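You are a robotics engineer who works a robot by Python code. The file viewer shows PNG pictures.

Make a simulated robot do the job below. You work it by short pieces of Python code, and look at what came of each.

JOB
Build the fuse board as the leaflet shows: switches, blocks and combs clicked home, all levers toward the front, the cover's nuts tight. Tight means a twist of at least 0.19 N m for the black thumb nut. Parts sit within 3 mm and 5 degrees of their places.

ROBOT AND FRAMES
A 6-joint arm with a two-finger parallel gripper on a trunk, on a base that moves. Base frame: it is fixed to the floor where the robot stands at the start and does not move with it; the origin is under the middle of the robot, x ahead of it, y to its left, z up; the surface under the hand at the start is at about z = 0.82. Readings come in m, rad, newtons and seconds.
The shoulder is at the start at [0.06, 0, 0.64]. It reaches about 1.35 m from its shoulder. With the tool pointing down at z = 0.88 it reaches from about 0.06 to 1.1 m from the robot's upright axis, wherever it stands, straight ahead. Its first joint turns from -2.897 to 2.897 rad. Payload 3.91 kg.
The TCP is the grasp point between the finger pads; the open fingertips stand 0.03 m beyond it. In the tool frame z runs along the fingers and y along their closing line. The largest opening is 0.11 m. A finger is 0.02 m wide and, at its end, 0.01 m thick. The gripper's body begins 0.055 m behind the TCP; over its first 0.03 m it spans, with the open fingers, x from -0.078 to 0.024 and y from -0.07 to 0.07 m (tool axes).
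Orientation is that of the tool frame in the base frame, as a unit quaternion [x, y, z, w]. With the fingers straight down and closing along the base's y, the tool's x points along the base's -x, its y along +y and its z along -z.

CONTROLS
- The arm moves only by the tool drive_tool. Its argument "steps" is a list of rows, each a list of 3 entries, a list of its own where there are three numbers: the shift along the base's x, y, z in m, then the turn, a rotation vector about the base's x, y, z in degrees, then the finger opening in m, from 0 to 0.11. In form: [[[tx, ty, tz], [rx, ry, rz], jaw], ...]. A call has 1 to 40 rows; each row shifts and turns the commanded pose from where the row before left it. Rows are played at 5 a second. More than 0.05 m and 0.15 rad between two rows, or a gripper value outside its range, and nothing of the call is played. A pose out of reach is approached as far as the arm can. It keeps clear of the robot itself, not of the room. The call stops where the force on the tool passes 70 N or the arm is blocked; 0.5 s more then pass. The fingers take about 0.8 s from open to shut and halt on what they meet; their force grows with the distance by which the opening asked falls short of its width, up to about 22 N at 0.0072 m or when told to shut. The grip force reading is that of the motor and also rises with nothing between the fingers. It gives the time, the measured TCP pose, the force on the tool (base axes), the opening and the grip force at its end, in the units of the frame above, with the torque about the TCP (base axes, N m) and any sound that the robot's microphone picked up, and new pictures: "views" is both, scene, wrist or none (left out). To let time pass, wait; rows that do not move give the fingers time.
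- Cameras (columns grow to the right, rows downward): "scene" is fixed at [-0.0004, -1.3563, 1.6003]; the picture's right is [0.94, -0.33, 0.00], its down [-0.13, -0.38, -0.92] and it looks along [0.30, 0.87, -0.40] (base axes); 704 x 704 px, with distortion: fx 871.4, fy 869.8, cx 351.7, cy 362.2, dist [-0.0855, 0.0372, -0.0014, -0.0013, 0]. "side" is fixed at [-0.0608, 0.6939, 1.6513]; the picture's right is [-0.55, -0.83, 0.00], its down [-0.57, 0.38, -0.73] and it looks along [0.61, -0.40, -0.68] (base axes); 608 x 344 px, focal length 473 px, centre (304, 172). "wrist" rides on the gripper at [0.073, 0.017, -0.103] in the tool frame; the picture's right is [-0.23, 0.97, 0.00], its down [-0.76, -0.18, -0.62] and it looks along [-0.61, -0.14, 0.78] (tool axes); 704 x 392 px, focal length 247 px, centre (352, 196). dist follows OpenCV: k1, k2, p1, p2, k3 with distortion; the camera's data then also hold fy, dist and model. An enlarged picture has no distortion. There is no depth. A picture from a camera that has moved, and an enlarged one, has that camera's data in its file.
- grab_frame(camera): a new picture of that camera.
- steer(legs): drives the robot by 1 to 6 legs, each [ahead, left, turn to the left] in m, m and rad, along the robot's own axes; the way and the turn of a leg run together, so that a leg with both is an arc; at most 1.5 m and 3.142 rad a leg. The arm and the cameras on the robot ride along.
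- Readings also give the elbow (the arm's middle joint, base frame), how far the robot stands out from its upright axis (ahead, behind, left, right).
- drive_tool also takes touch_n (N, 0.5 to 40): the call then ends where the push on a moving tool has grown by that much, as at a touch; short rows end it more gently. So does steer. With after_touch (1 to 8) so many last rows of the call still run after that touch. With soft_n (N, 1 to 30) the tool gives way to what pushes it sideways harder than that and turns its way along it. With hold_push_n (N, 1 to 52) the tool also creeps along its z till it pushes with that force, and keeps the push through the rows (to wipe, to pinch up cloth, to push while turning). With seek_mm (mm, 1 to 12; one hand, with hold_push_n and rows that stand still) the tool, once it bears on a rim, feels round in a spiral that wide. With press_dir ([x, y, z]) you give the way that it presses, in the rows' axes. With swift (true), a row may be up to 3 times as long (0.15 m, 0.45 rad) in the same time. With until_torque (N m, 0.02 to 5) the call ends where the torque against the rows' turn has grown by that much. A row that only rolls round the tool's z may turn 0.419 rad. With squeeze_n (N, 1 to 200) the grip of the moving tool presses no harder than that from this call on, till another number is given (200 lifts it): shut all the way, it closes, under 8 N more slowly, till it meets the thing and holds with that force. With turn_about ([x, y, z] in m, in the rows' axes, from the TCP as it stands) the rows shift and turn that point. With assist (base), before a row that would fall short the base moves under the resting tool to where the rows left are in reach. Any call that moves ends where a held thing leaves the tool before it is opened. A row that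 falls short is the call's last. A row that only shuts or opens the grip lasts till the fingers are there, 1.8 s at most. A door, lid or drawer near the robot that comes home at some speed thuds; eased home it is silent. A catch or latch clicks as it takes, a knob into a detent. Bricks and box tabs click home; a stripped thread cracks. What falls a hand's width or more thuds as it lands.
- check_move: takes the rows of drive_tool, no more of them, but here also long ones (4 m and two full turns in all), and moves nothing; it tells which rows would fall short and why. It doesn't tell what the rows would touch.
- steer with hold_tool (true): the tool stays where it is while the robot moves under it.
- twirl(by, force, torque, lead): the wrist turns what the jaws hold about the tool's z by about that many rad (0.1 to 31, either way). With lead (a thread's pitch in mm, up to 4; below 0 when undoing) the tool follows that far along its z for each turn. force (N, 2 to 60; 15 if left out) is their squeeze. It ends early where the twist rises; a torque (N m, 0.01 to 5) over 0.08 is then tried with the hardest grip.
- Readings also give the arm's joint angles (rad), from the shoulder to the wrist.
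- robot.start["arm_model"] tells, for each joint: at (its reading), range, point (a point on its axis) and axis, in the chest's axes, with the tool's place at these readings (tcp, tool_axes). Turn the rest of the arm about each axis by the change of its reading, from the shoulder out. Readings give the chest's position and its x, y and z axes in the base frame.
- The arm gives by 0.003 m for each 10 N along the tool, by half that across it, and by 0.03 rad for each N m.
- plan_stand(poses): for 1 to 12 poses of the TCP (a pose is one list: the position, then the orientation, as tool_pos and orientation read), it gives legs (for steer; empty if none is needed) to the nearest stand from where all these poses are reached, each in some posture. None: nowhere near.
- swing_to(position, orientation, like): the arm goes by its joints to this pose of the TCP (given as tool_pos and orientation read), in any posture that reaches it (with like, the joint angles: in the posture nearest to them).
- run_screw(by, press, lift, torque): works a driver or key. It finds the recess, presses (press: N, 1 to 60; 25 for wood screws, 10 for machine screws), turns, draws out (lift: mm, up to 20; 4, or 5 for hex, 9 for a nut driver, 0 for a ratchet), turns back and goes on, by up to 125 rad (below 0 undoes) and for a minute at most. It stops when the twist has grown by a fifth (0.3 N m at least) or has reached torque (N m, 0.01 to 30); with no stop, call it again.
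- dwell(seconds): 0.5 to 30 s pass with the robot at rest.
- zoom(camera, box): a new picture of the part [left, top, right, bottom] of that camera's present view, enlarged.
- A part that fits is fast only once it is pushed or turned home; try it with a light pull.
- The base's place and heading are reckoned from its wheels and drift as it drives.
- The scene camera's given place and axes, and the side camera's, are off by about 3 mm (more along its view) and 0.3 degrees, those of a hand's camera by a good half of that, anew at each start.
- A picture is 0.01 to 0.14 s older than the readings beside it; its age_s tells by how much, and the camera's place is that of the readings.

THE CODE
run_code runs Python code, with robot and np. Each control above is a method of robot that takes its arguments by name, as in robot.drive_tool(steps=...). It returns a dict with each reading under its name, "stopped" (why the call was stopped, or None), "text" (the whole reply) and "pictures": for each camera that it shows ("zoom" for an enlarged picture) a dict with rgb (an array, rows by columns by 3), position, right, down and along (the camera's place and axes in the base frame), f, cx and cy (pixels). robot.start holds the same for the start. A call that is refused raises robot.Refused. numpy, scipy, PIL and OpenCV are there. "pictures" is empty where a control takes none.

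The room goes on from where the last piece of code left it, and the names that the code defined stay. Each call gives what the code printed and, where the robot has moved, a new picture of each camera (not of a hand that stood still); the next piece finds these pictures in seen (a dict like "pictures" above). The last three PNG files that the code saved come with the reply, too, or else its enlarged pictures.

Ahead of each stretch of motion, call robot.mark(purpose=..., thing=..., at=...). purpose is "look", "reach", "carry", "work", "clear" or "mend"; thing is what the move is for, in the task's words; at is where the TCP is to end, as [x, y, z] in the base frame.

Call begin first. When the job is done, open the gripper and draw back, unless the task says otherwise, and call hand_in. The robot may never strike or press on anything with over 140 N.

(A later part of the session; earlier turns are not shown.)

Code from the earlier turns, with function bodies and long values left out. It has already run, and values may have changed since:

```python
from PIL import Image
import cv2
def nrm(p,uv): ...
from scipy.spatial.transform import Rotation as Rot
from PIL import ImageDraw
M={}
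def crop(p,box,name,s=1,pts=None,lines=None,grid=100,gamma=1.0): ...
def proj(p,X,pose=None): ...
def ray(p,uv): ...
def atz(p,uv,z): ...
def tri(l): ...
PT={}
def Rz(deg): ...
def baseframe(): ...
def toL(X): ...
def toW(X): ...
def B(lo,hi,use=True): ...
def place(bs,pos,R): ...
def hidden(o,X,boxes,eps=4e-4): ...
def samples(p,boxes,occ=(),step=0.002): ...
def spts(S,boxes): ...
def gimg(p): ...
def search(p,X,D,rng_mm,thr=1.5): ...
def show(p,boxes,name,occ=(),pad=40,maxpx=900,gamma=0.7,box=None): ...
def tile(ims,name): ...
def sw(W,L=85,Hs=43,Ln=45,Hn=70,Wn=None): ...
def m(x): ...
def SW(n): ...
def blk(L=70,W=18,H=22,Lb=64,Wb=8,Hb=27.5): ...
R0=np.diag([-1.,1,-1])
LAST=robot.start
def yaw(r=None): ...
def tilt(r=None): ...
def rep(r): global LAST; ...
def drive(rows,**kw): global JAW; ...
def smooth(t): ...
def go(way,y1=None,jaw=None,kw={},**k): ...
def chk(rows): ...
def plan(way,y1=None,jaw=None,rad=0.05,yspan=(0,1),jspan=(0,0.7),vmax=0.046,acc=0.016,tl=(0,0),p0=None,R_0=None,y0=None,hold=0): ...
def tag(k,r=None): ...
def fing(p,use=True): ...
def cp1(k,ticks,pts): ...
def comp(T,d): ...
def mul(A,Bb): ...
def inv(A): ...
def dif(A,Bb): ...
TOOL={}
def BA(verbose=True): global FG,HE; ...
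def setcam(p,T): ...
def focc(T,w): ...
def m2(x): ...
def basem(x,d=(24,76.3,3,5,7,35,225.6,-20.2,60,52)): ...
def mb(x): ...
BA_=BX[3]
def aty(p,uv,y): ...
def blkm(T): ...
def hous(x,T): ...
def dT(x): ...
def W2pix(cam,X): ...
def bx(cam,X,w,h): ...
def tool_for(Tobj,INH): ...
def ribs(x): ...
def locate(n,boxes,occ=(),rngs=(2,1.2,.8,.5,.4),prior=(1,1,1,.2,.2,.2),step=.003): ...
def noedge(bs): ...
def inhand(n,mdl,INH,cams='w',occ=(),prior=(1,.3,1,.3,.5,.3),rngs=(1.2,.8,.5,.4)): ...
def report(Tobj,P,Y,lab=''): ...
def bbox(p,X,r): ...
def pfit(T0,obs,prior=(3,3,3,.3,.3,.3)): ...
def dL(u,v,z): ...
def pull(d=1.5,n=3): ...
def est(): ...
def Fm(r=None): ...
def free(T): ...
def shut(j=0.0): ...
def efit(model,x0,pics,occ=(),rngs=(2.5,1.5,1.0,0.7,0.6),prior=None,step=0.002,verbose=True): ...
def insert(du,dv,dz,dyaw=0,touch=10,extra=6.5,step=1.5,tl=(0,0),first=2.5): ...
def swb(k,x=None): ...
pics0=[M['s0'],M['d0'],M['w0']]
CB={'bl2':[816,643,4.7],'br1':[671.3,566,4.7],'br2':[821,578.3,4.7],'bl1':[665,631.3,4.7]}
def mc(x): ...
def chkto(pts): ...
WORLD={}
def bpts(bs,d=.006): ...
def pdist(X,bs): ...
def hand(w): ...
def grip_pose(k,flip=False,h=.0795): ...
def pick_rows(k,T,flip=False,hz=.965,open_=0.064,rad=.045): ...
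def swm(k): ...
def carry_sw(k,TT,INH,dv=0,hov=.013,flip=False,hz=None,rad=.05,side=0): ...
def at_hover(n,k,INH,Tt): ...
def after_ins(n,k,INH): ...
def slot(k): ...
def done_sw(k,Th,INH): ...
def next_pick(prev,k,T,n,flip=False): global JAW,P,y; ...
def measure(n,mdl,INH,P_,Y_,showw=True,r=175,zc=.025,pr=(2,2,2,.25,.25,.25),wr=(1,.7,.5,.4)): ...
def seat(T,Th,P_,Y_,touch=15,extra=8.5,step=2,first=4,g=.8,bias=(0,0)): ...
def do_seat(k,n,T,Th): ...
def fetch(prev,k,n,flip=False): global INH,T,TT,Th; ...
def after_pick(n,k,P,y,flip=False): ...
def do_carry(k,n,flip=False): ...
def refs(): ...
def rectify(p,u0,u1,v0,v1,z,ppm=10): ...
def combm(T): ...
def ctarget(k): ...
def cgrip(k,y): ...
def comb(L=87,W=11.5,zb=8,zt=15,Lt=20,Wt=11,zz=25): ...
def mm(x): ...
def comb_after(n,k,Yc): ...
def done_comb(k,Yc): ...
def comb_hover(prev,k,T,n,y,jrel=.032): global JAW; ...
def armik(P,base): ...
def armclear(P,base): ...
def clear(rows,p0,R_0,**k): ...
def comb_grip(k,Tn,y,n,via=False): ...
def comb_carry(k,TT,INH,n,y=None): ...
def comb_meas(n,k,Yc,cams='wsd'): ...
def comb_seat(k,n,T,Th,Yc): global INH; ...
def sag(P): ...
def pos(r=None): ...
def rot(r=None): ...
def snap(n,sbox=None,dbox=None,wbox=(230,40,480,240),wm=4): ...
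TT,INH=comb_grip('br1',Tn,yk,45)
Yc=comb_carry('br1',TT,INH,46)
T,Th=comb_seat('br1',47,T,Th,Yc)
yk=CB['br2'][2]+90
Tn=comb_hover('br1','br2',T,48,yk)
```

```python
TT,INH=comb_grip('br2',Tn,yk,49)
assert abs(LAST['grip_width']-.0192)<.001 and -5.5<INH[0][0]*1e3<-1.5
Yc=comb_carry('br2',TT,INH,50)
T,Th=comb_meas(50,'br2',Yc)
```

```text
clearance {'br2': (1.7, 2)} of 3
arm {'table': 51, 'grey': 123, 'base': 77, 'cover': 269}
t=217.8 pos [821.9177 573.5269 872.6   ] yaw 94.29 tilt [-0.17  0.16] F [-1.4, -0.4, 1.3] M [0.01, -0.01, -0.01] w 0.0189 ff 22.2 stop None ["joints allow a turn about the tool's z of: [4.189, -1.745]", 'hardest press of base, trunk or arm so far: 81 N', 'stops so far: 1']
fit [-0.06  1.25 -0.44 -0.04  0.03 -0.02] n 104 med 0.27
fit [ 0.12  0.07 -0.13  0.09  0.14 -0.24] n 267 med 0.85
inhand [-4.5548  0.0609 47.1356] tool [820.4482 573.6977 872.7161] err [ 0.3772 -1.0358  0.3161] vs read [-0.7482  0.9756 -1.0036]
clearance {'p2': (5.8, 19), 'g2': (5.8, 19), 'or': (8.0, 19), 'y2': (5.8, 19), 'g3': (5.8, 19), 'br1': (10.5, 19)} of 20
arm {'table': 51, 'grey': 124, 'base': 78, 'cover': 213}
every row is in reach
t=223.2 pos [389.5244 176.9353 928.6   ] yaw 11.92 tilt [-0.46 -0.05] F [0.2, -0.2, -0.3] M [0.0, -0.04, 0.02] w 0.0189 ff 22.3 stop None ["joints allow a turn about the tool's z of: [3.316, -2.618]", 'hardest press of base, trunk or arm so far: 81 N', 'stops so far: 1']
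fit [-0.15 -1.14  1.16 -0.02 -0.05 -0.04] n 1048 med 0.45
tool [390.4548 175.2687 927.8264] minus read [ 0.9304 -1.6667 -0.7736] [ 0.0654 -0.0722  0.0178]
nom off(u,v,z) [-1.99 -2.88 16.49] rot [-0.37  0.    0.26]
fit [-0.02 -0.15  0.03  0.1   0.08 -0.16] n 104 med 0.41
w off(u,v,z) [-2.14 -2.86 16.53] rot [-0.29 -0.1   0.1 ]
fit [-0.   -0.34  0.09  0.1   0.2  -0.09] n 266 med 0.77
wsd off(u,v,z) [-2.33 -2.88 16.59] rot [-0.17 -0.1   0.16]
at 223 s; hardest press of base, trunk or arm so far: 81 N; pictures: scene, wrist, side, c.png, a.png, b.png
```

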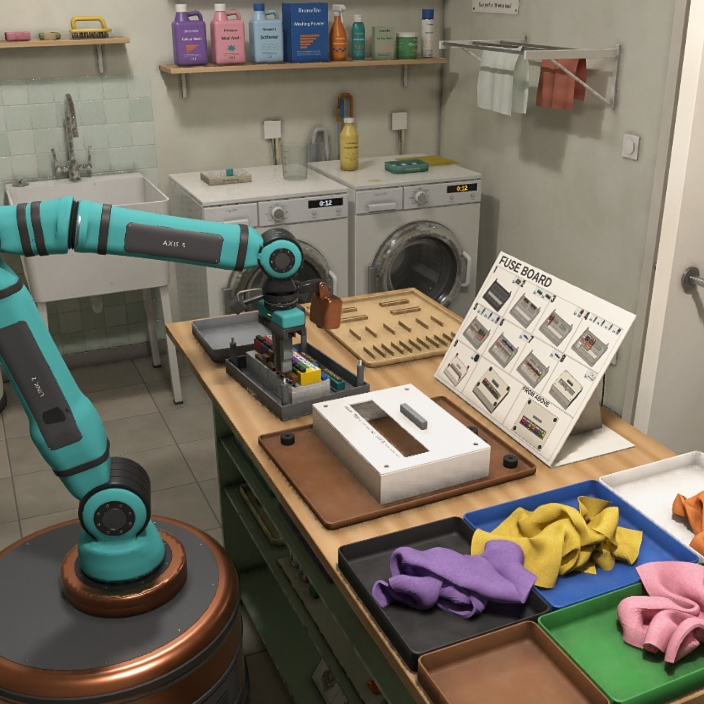

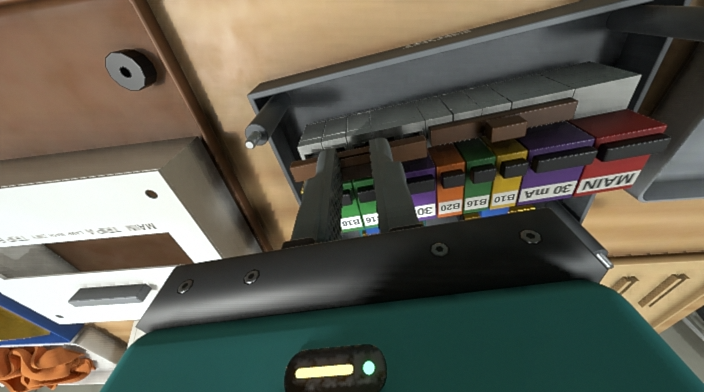

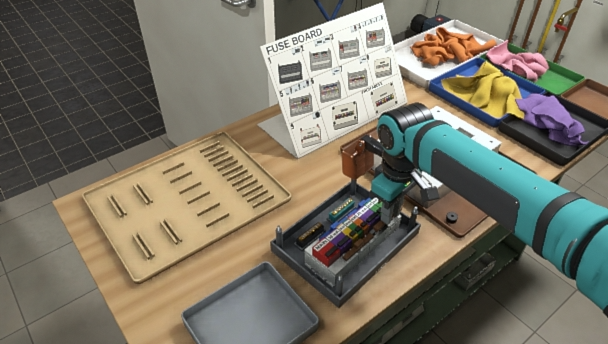

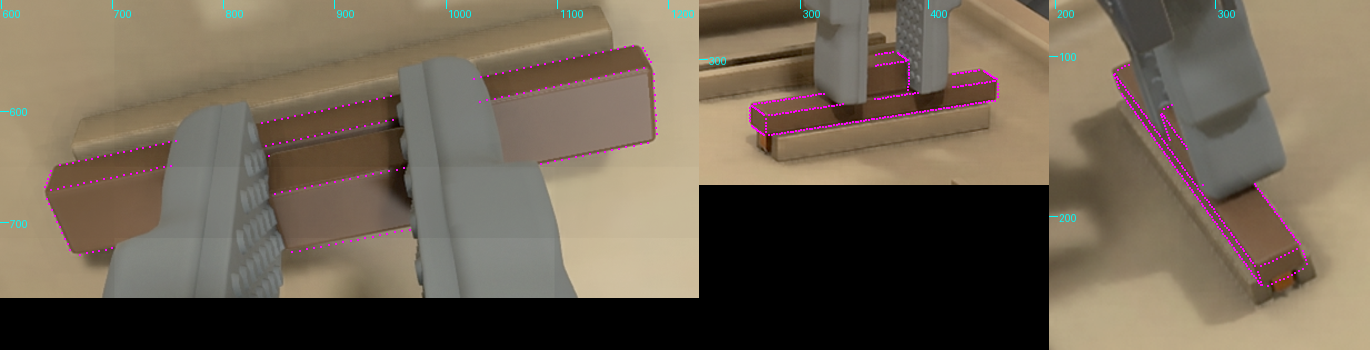

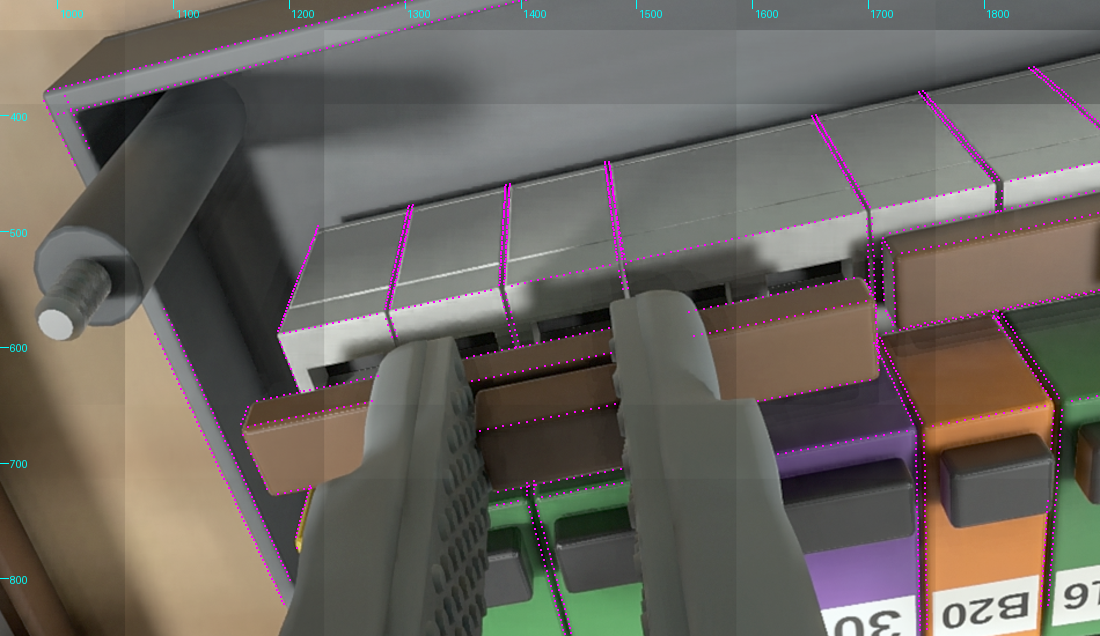

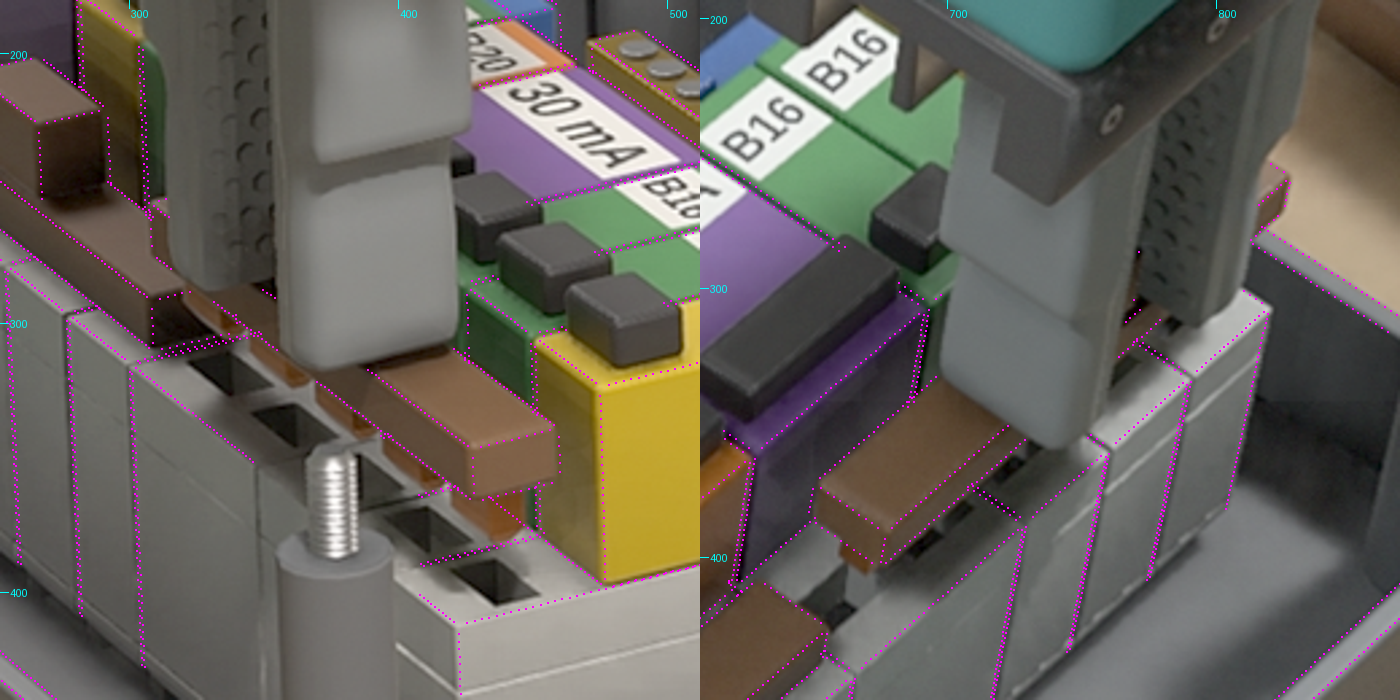

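```python
T,Th=comb_seat('br2',51,T,Th,Yc)
T51=T
for k in ['cBL','cBR','cFR','cFL','hBL','hBR','hFR','hFL','wBL','wBR','wFR','wFL','n0','n1','n2','n3','sBL','sBR','sFL','sFR']: print(k,PT[k]*1e3)
CC=np.mean([PT[k] for k in['hBL','hBR','hFR','hFL']],0)
def coverm(T,d=(208,278,58,47.6,218.8,-20,26,12,80,18)):
    a,b,h,ww,wl,wu,hu,hw,hl,hh=d
    bs=[B([-a/2,-b/2,-h],[wu-ww/2,b/2,0],False),B([wu+ww/2,-b/2,-h],[a/2,b/2,0],False),B([-a/2,-b/2,-h],[a/2,-wl/2,0],False),B([-a/2,wl/2,-h],[a/2,b/2,0],False)]
    e=.02
    def line(p,q): return B(np.minimum(p,q)-e,np.maximum(p,q)+e,'toponly')
    for (x0,x1,y1,z) in [(-a/2,a/2,b/2,0),(wu-ww/2,wu+ww/2,wl/2,0),(-a/2,a/2,b/2,-h)]:
        bs+=[line([x0,-y1,z],[x1,-y1,z]),line([x0,y1,z],[x1,y1,z]),line([x0,-y1,z],[x0,y1,z]),line([x1,-y1,z],[x1,y1,z])]
    bs.append(B([hu-hw/2,-hl/2,0],[hu+hw/2,hl/2,hh],'top'))
    return place(bs,T[0],T[1])
mcv=lambda x: coverm((np.array(x[:3])/1e3,Rz(x[3])),x[4:])
xv=efit(mcv,list(CC*1e3)+[6.12,208,278,58,47.6,218.8,-20,26,12,80,18],pics0,rngs=(3,2,1.2,.8,.6),prior=[1,1,1,.3,1,1,1,1,1,1,5,3,8,4],step=.004)
tile([show(M[k],mcv(xv),None,maxpx=900) for k in['s0','d0']],'c.png')
```

```text
t=226.1 pos [391.6346 179.828  912.3   ] yaw 11.92 tilt [-0.46 -0.05] F [-0.3, -1.5, 1.2] M [-0.04, -0.01, -0.01] w 0.0189 ff 21.8 stop stopped in row 12: the force on the tool changed by as much as was asked; the commanded pose now lies on the row's line, as far along as the tool got ["joints allow a turn about the tool's z of: [3.316, -2.618]", 'heard: snap', 'hardest press of base, trunk or arm so far: 81 N', 'stops so far: 1', "stopped in row 12: the force on the tool changed by as much as was asked; the commanded pose now lies on the row's line, as far along as the tool got"]
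t=227.0 pos [391.6346 179.828  912.3   ] yaw 11.92 tilt [-0.47  0.07] F [1.2, -1.0, -3.1] M [-0.01, -0.02, 0.01] w 0.0189 ff 22.7 stop None ['mean force: [0.04, -1.72, -2.43]', "joints allow a turn about the tool's z of: [3.316, -2.618]", 'hardest press of base, trunk or arm so far: 81 N', 'stops so far: 1']
rise 0.0 {'mean force': [0.04, -1.72, -2.43]}
fit [ 0.05 -1.31  0.99 -0.   -0.12 -0.  ] n 985 med 0.48
tool [392.3022 178.4543 911.7064] minus read [ 0.6677 -1.3737 -0.5936] [ 0.0662 -0.1764 -0.0196]
nom off(u,v,z) [ 0.11 -0.15  0.47] rot [-0.18 -0.09  0.12]
fit [-0.13  0.18  0.08  0.08  0.04 -0.11] n 109 med 0.52
w off(u,v,z) [ 0.29 -0.01  0.54] rot [-0.14 -0.17  0.01]
fit [ 0.   -0.09  0.03  0.04  0.2   0.11] n 242 med 0.63
wsd off(u,v,z) [ 0.02 -0.15  0.49] rot [ 0.02 -0.13  0.24]
cBL [613.15    55.6728 883.5811]
cBR [ 642.9324 -220.4757  883.5377]
cFR [ 436.4363 -242.9019  883.4469]
cFL [406.7255  33.0007 883.5741]
hBL [596.3267  36.204  883.676 ]
hBR [ 622.2616 -204.5501  883.6795]
hFR [ 453.3254 -222.951   883.6947]
hFL [427.4066  17.9912 883.6526]
wBL [517.19    15.4315 883.6208]
wBR [ 540.4283 -201.8363  883.6403]
wFR [ 492.6813 -206.8879  883.7795]
wFL [469.3925  10.6317 883.5664]
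n0 [351.2942  10.4844 838.9299]
n1 [679.4704 -78.9685 838.9658]
n2 [ 673.4339 -128.2711  838.9665]
n3 [ 696.4591 -198.7052  838.8976]
sBL [494.3794 387.5664 906.0898]
sBR [543.0554 149.9619 906.045 ]
sFL [327.7232 352.9044 906.1051]
sFR [376.5808 115.6267 906.1951]
fit [524.85 -93.6  883.57   6.16 208.09 278.    58.49  47.95 218.95 -19.96  28.83  12.35  80.95  19.19] n 2757 med 0.33
at 227 s; hardest press of base, trunk or arm so far: 81 N; pictures: scene, wrist, side, a.png, b.png, c.png
```

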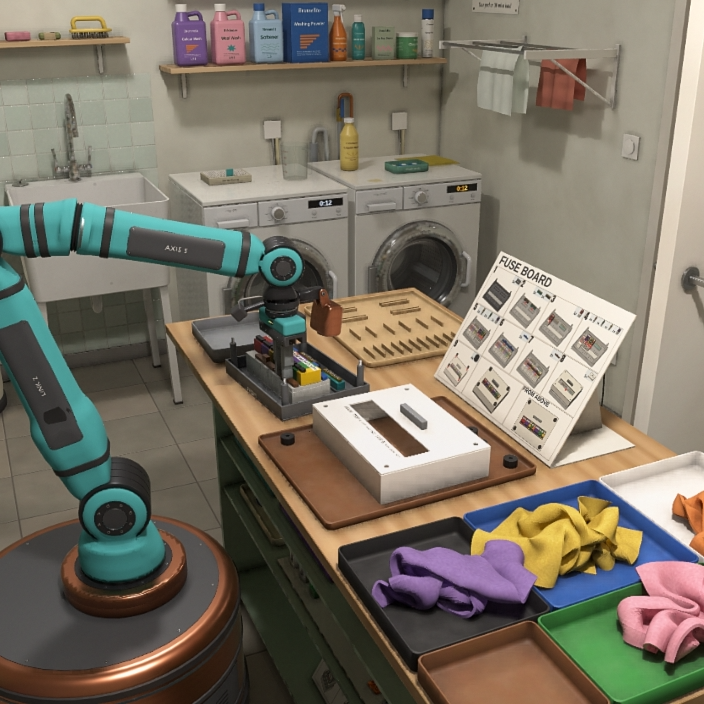

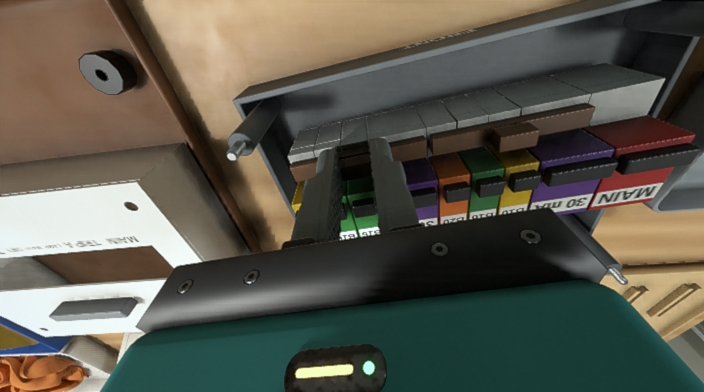

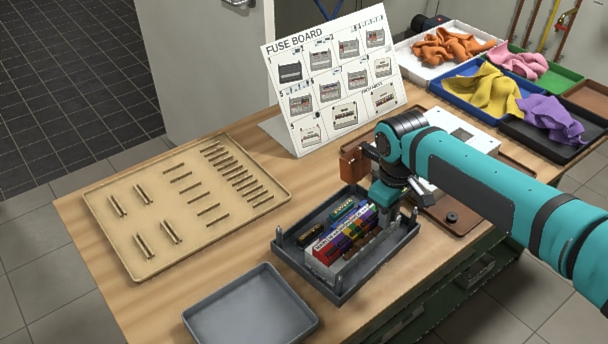

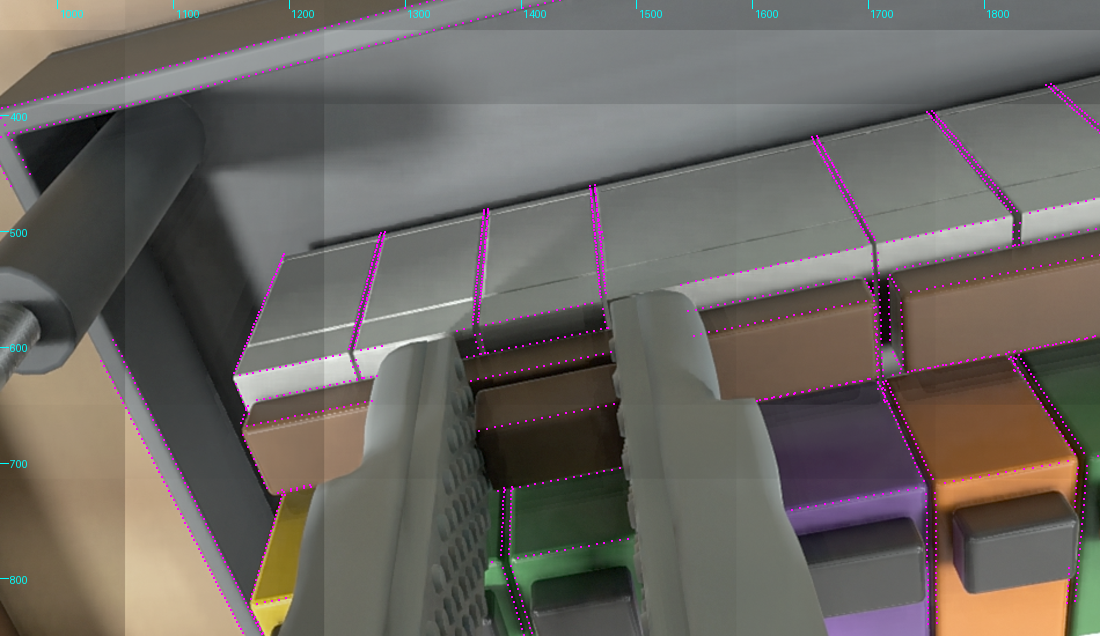

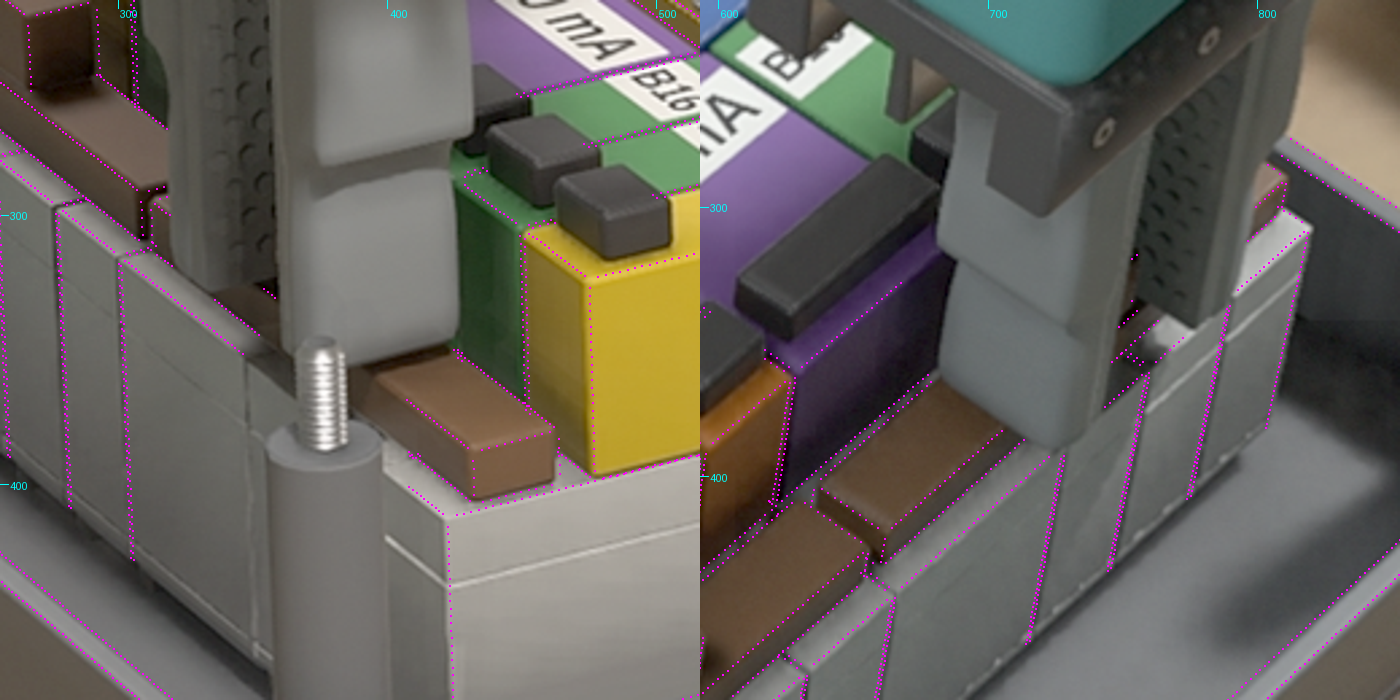

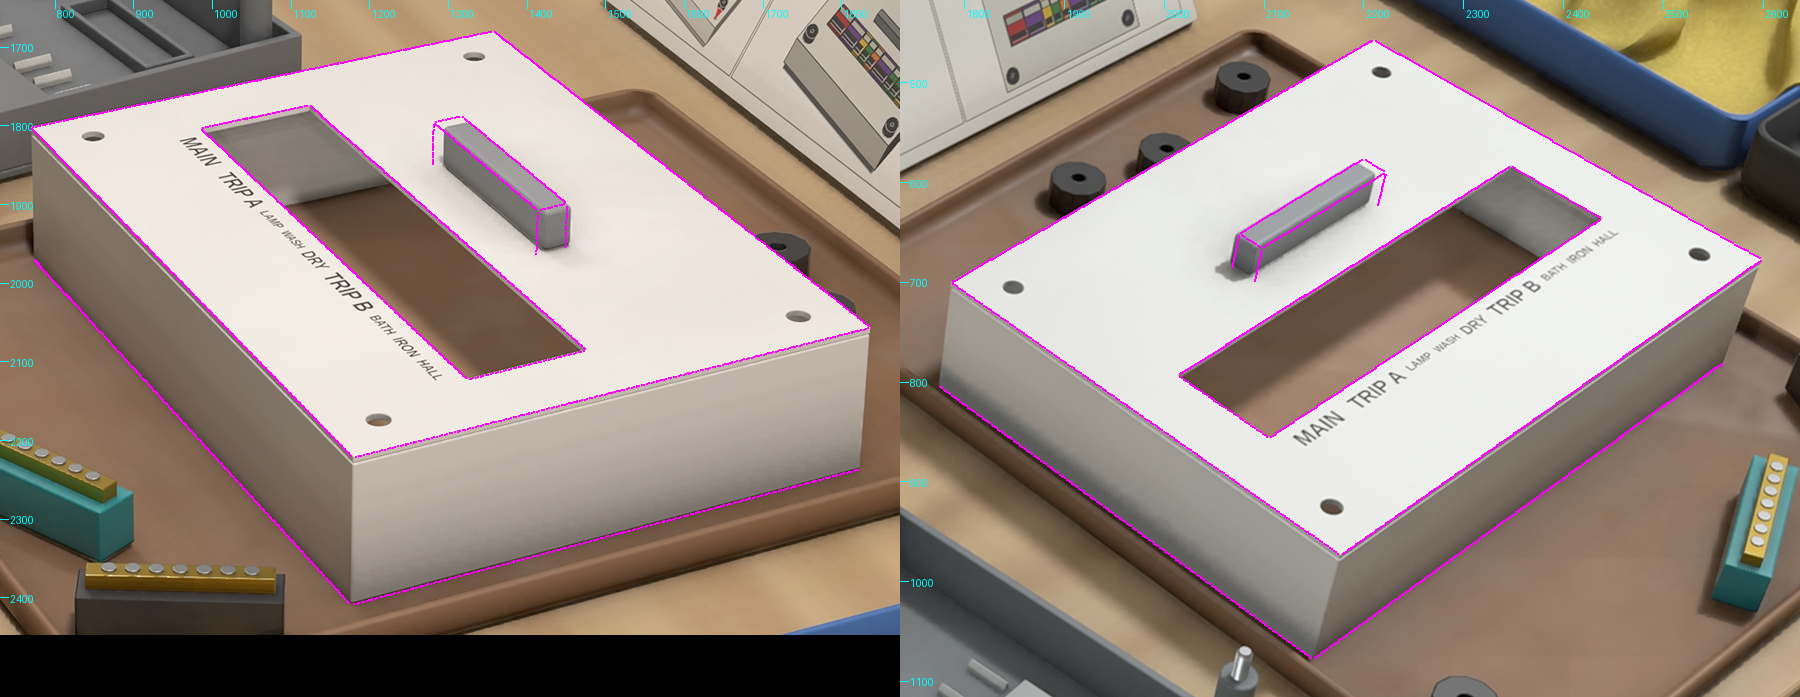

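```python
Tcv=(xv[:3]/1e3,Rz(xv[3]))
def hm(x): return place([B([x[0]-x[2]/2,x[1]-x[3]/2,0],[x[0]+x[2]/2,x[1]+x[3]/2,x[4]],True)],Tcv[0],Tcv[1])
for uvs,uvd in [((1021,356),None),((893,250),None),((1054,352),None)]: print((atz(M['s0'],np.array(uvs)+[400,1600],.8836)-Tcv[0])@Tcv[1]*1e3)
for u in [(484,344),(606,265),(466,333)]: print((atz(M['d0'],np.array(u)+[1600,350],.8836)-Tcv[0])@Tcv[1]*1e3)
xh=efit(hm,[31,0,12,78,15],pics0,rngs=(2.5,1.5,1,.7),prior=[3,3,2,5,4])
tile([show(M[k],hm(xh),None,maxpx=550) for k in['s0','d0','w0']],'a.png')
def rect2(p,C,z,r=12,ppm=20):
    U,V=np.meshgrid(np.arange(-r,r,1/ppm),np.arange(r,-r,-1/ppm))
    X=np.stack([C[0]+U/1e3,C[1]+V/1e3,np.full_like(U,z)],-1); uv=proj(p,X).astype(np.float32)-.5
    im=Image.fromarray((255*(cv2.remap(p['rgb'],uv[...,0],uv[...,1],cv2.INTER_CUBIC)/255.)**.6).astype(np.uint8)); d=ImageDraw.Draw(im)
    for i in range(-r,r+1):
        L=6 if i%5 else 12; d.line([((i+r)*ppm,r*ppm-L/2),((i+r)*ppm,r*ppm+L/2)],fill=(255,0,255)); d.line([(r*ppm-L/2,(i+r)*ppm),(r*ppm+L/2,(i+r)*ppm)],fill=(255,0,255))
    return im
tile([rect2(M['w0'],PT['hBL'],.8836,8),rect2(M['w51'],PT['hFL'],.8836,8),rect2(M['w51'],PT['sFR'],.9061,8),rect2(M['w51'],PT['n0'],.839,16,12),rect2(M['w0'],PT['n1'],.839,16,12)],'b.png')
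crop(M['w51'],[280,150,620,430],'c.png',s=3,gamma=.5)
print(toL(tri([(M['d0'],np.array([911,1050])/3+[1320,1150]),(M['w46'],proj(M['w46'],toW([-.085,.1213,.8945])))]))*1e3,[toL(atz(M['s0'],np.array([734,518])/3+[360,1510],z))*1e3 for z in(.893,.894,.895)])
```

```text
[ 28.1411 -36.2752   0.0332]
[26.8993 40.0737  0.0332]
[ 38.0705 -38.2745   0.0332]
[27.4154 38.9611  0.0332]
[ 29.1442 -43.4666   0.0332]
[37.0445 39.2718  0.0332]
fit [32.18 -0.18 11.5  77.87 16.17] n 454 med 0.89
[-84.9517 121.728  893.6651] [array([ -84.9644, -121.4214,  893.    ]), array([ -85.9075, -123.3534,  894.    ]), array([ -86.8506, -125.2853,  895.    ])]
at 227 s; hardest press of base, trunk or arm so far: 81 N; pictures: a.png, b.png, c.png
```

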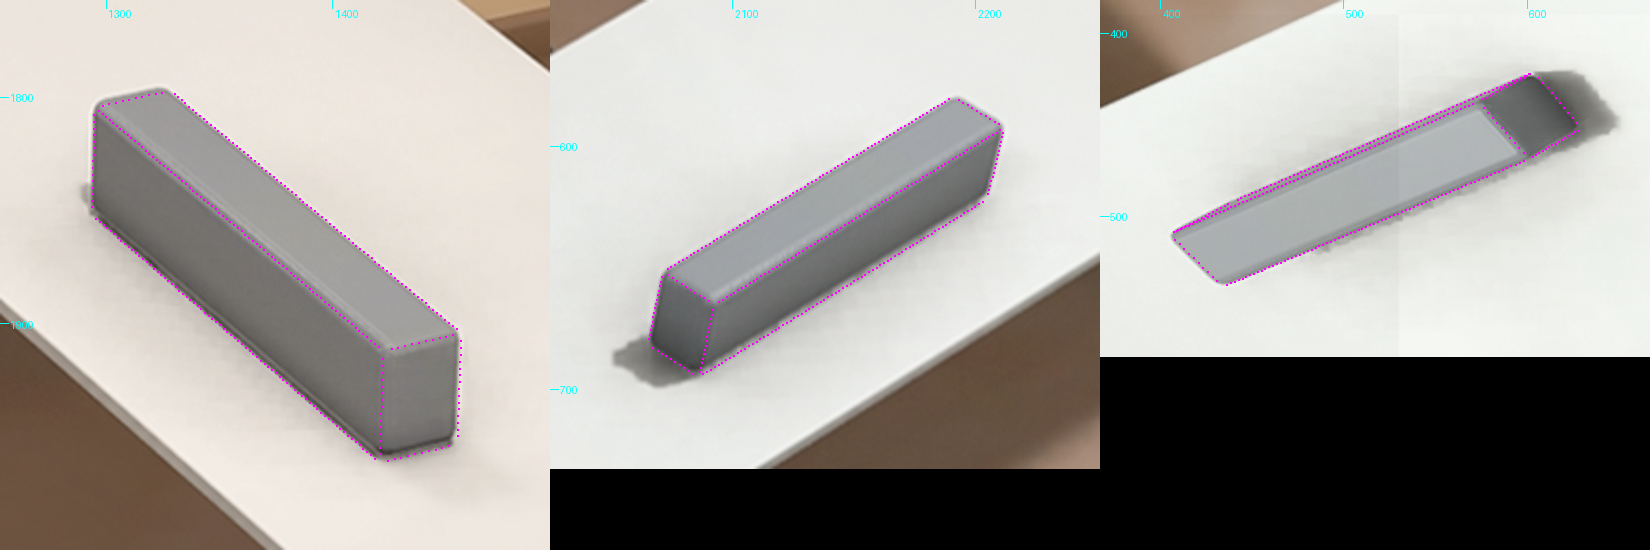

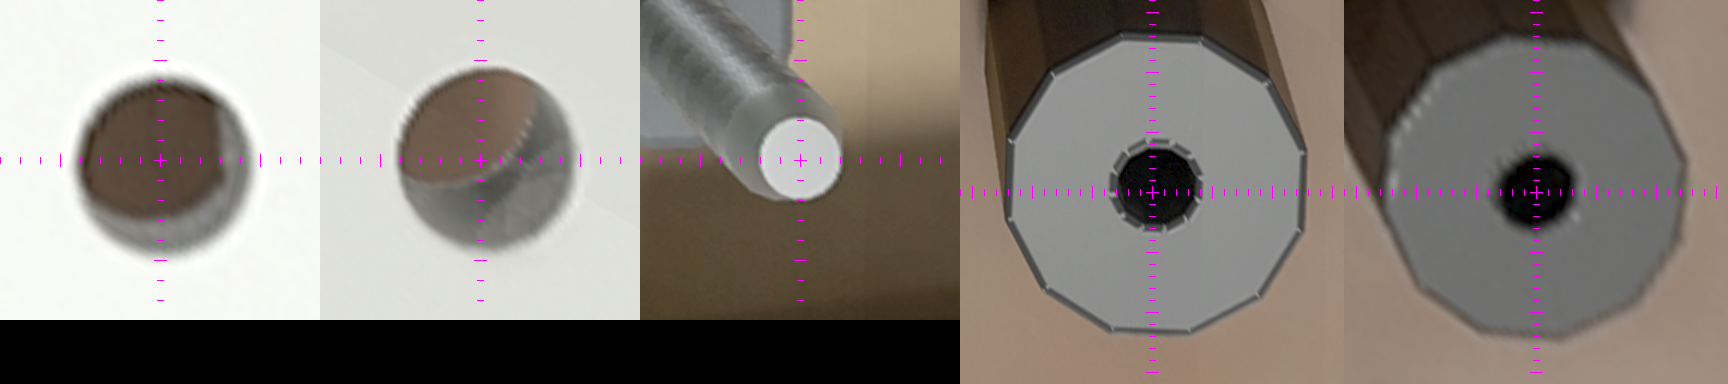

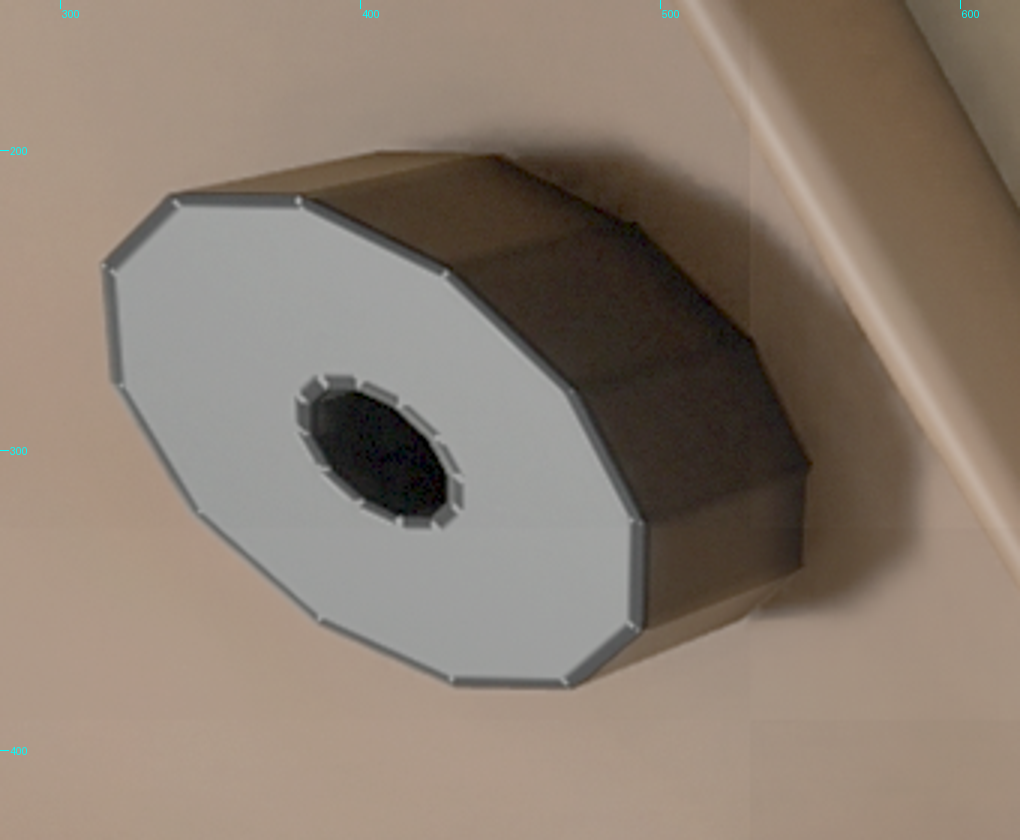

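```python
done_comb('br2',Yc)
CVD=(208.05,278,58.5,47.95,218.95,-20,32.2,11.7,78.5,16.2)
def covm(T): return coverm(T,CVD)
def covshell(T):
    return place([B([-104,-139,-58.5],[-101,139,0]),B([101,-139,-58.5],[104,139,0]),B([-104,-139,-58.5],[104,-136,0]),B([-104,136,-58.5],[104,139,0]),B([-104,-139,-3],[-44,139,0]),B([4,-139,-3],[104,139,0])],T[0],T[1])
WORLD['cover']=noedge(covshell(Tcv))+place([B([26.2,-40,0],[38.2,40,16.5],False)],*Tcv)
NUT={k:PT[k].copy() for k in['n0','n1','n2','n3']}; NUT['n0']+=[.0003,.0004,0]
for k in NUT: WORLD[k]=place([B([-12.7,-12.7,-14],[12.7,12.7,0],False)],NUT[k],0.)
yk=xv[3]-90; P=Tcv[0]+Tcv[1]@[.0322,0,.0322]
p=free(T51); G=P-(sag(P)-sag(p)); q=p+dL(-7,0,0); JAW=.032
rows=plan([[q[0],q[1],.975],[G[0],G[1],.97],G],yk,.03,p0=p,R_0=T51[1],rad=[.03,.04],yspan=(.15,.85),jspan=(.2,.7))
c=clear(rows,p,T51[1]); chk(rows); JAW=0
assert min([v[0] for kk,v in c.items() if kk not in('br2','cover')]+[99])>1.5
robot.mark(purpose='clear',thing='brown comb',at=[q[0],q[1],.96])
drive(shut(.032))
robot.mark(purpose='reach',thing='cover',at=list(P))
drive(rows+shut())
SC=[300,365,505,515]; DC=[355,95,510,215]
snap(52,SC,DC,(0,0,704,260))
x=efit(lambda x:covm(comp(Tcv,dT(x))),np.zeros(6),[M['s52'],M['d52']],rngs=(2.5,1.5,1,.6),prior=[2,2,.5,.2,.2,.5],step=.004)
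Tcv2=comp(Tcv,dT(x))
T=locate(52,covm(Tcv2),rngs=(2.5,1.5,1,.6,.4)); INH=mul(inv(T),Tcv2); print(INH[0]*1e3,Rot.from_matrix(INH[1]@(R0.T@Rz(90)).T).as_rotvec(degrees=True))
show(M['w52'],covm(Tcv2),'a.png',maxpx=1300)
tile([show(M[k],covm(Tcv2),None,maxpx=700) for k in['s52','d52']],'b.png')
```

```text
clearance {'p2': (4.7, 0), 'g2': (8.6, 0), 'y2': (4.9, 0), 'g3': (4.5, 0), 'br2': (5.3, 0), 'cover': (2.2, 17)} of 18
arm {'table': 147, 'grey': 240, 'base': 152, 'cover': 147}
every row is in reach
t=227.6 pos [392.1311 178.8262 914.2   ] yaw 12.04 tilt [ 0.13 -0.1 ] F [-0.1, -0.1, 0.1] M [0.0, 0.02, -0.01] w 0.0322 ff 0.1 stop None ['mean force: [-0.22, -0.77, -1.12]', "joints allow a turn about the tool's z of: [3.316, -2.618]", 'hardest press of base, trunk or arm so far: 81 N', 'stops so far: 1']
t=232.6 pos [557.6913 -90.2565 916.1   ] yaw -83.93 tilt [ 0.01 -0.16] F [0.1, -1.2, 1.9] M [-0.11, 0.15, 0.06] w 0.0117 ff 22.3 stop None ["joints allow a turn about the tool's z of: [2.094, -3.84]", 'hardest press of base, trunk or arm so far: 81 N', 'stops so far: 1']
fit [-0.14  0.3   0.09 -0.03  0.04 -0.01] n 1871 med 0.27
fit [-0.01 -1.14  0.73  0.07 -0.08 -0.01] n 398 med 0.17
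tool [556.6293 -91.0683 915.3918] minus read [-1.062  -0.8118 -0.7082] [-0.1385  0.1502 -0.0369]
[  1.1994 -32.0111  31.7311] [ 0.036   0.101  -0.1097]
at 233 s; hardest press of base, trunk or arm so far: 81 N; pictures: scene, wrist, side, a.png, b.png
```

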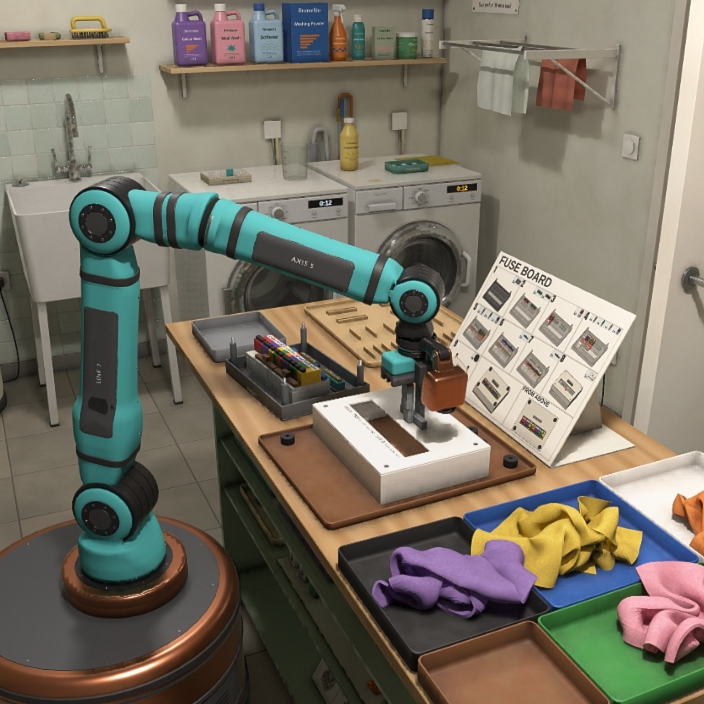

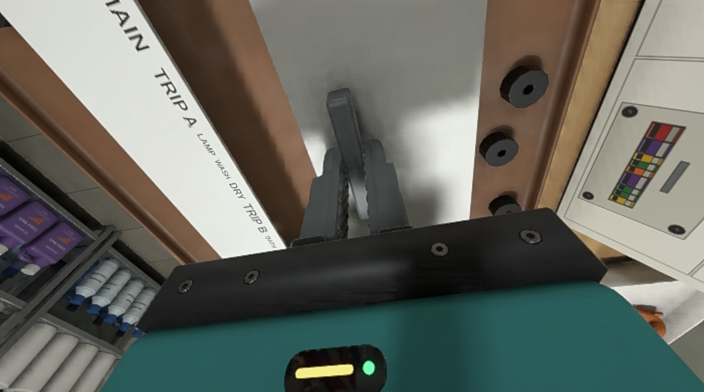

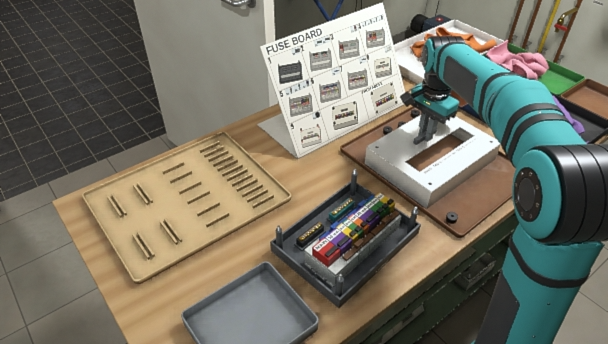

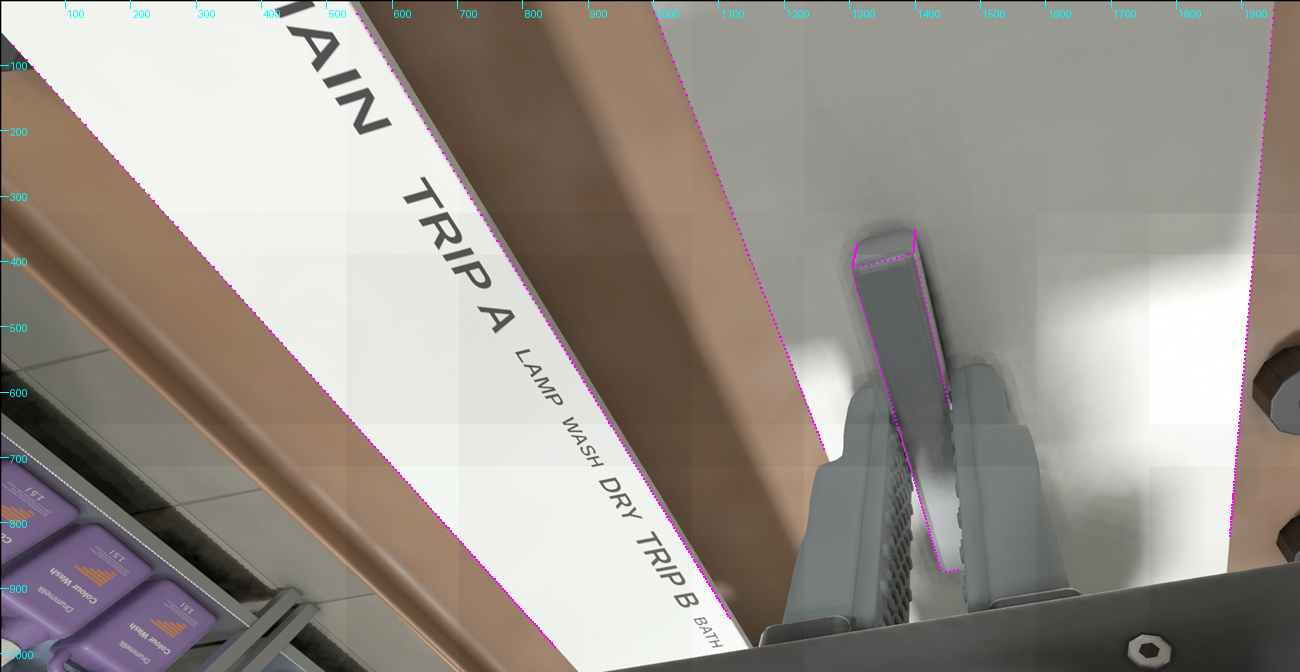

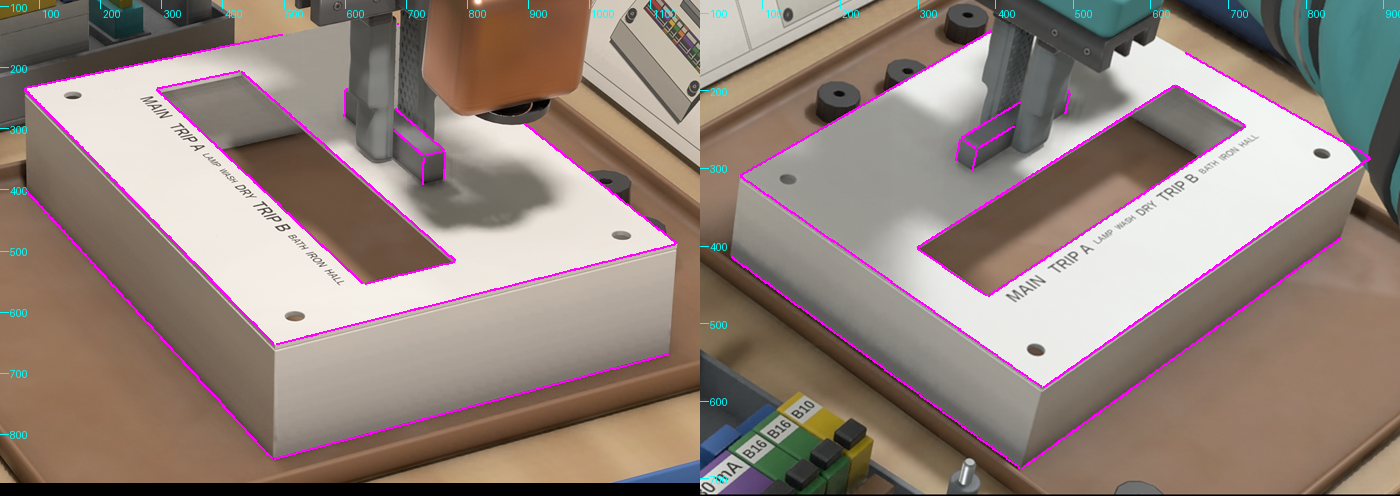

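```python
pz=robot.zoom(camera='side',box=[270,185,425,305])['pictures']['zoom']; Image.fromarray(pz['rgb']).resize((1216,688),Image.BICUBIC).save('c.png')
CSEAT=toW([0,0,.896])
Tt=tool_for((CSEAT+[0,0,.085],Rz(BA_)),(INH[0],R0.T@Rz(90)))
p=T[0]; G=Tt[0]-(sag(Tt[0])-sag(p)); hz=1.035
rows=plan([[p[0],p[1],hz],[G[0],G[1],hz],G],BA_-90,p0=p,R_0=T[1],rad=[.06,.02],yspan=(.2,.9),vmax=.036,acc=.009)
c=clear([[a,b,.012] for a,b,j in rows],p,T[1],held=covshell(INH),skip=['cover'],j0=.012,thr=.03); chk(rows)
assert min([v[0] for v in c.values()]+[99])>12
robot.mark(purpose='carry',thing='cover',at=list(Tt[0]-[0,0,.085]))
drive(rows+shut()*2)
SC=[215,280,385,430]; DC=[255,130,440,315]
def cov_meas(n,rngs=(5,3,2,1.2,.7,.5)):
    global INH
    snap(n,SC,DC,(0,0,704,260)); n=str(n)
    I=inhand(n,covm,INH,'w',prior=(.5,1,1,.5,2,.5),rngs=(4,2.5,1.5,.8,.5)); Th0=mul(TOOL[n],I); report(Th0,CSEAT,BA_,'w')
    x=efit(lambda x:covm(comp(Th0,dT(x))),np.zeros(6),[M['s'+n],M['d'+n]],rngs=rngs,prior=[2,2,2,.5,.5,.5],step=.004)
    Th=comp(Th0,dT(x)); report(Th,CSEAT,BA_,'sd'); INH=I
    T=mul(Th,inv(I)); print('tool',T[0]*1e3,(T[0]-pos())*1e3)
    tile([show(M[c+n],covm(Th),None,maxpx=850) for c in 'sd'],'b.png')
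    return T,Th
del WORLD['cover']
_armclear=armclear
WORLD['cover']=place([B([0,0,0],[1,1,1],False)],[2,2,0],0.)
T,Th=cov_meas(53)
```

```text
clearance {'n2': (26.2, 0), 'base': (17.8, 17)} of 18
arm {'table': 147, 'grey': 240, 'base': 201, 'cover': 151}
every row is in reach
t=237.4 pos [ 467.5125  258.9634 1013.6   ] yaw -78.48 tilt [-0.07 -0.09] F [-0.5, -0.3, -3.3] M [0.05, -0.07, 0.02] w 0.0117 ff 22.6 stop None ['mean force: [-0.05, 0.02, -3.14]', "joints allow a turn about the tool's z of: [1.396, -4.363]", 'hardest press of base, trunk or arm so far: 81 N', 'stops so far: 1']
fit [ 0.03  0.05 -0.12  0.   -0.1  -0.02] n 600 med 0.2
w off(u,v,z) [ 1.12  1.03 85.98] rot [-0.02 -0.12 -0.08]
fit [-0.76 -0.17 -0.14 -0.03 -0.02  0.07] n 1928 med 0.56
sd off(u,v,z) [ 0.36  0.87 85.84] rot [-0.05 -0.14 -0.01]
tool [ 466.8962  257.7026 1013.7307] [-0.6163 -1.2608  0.1307]
at 237 s; hardest press of base, trunk or arm so far: 81 N; pictures: scene, wrist, side, c.png, b.png
```

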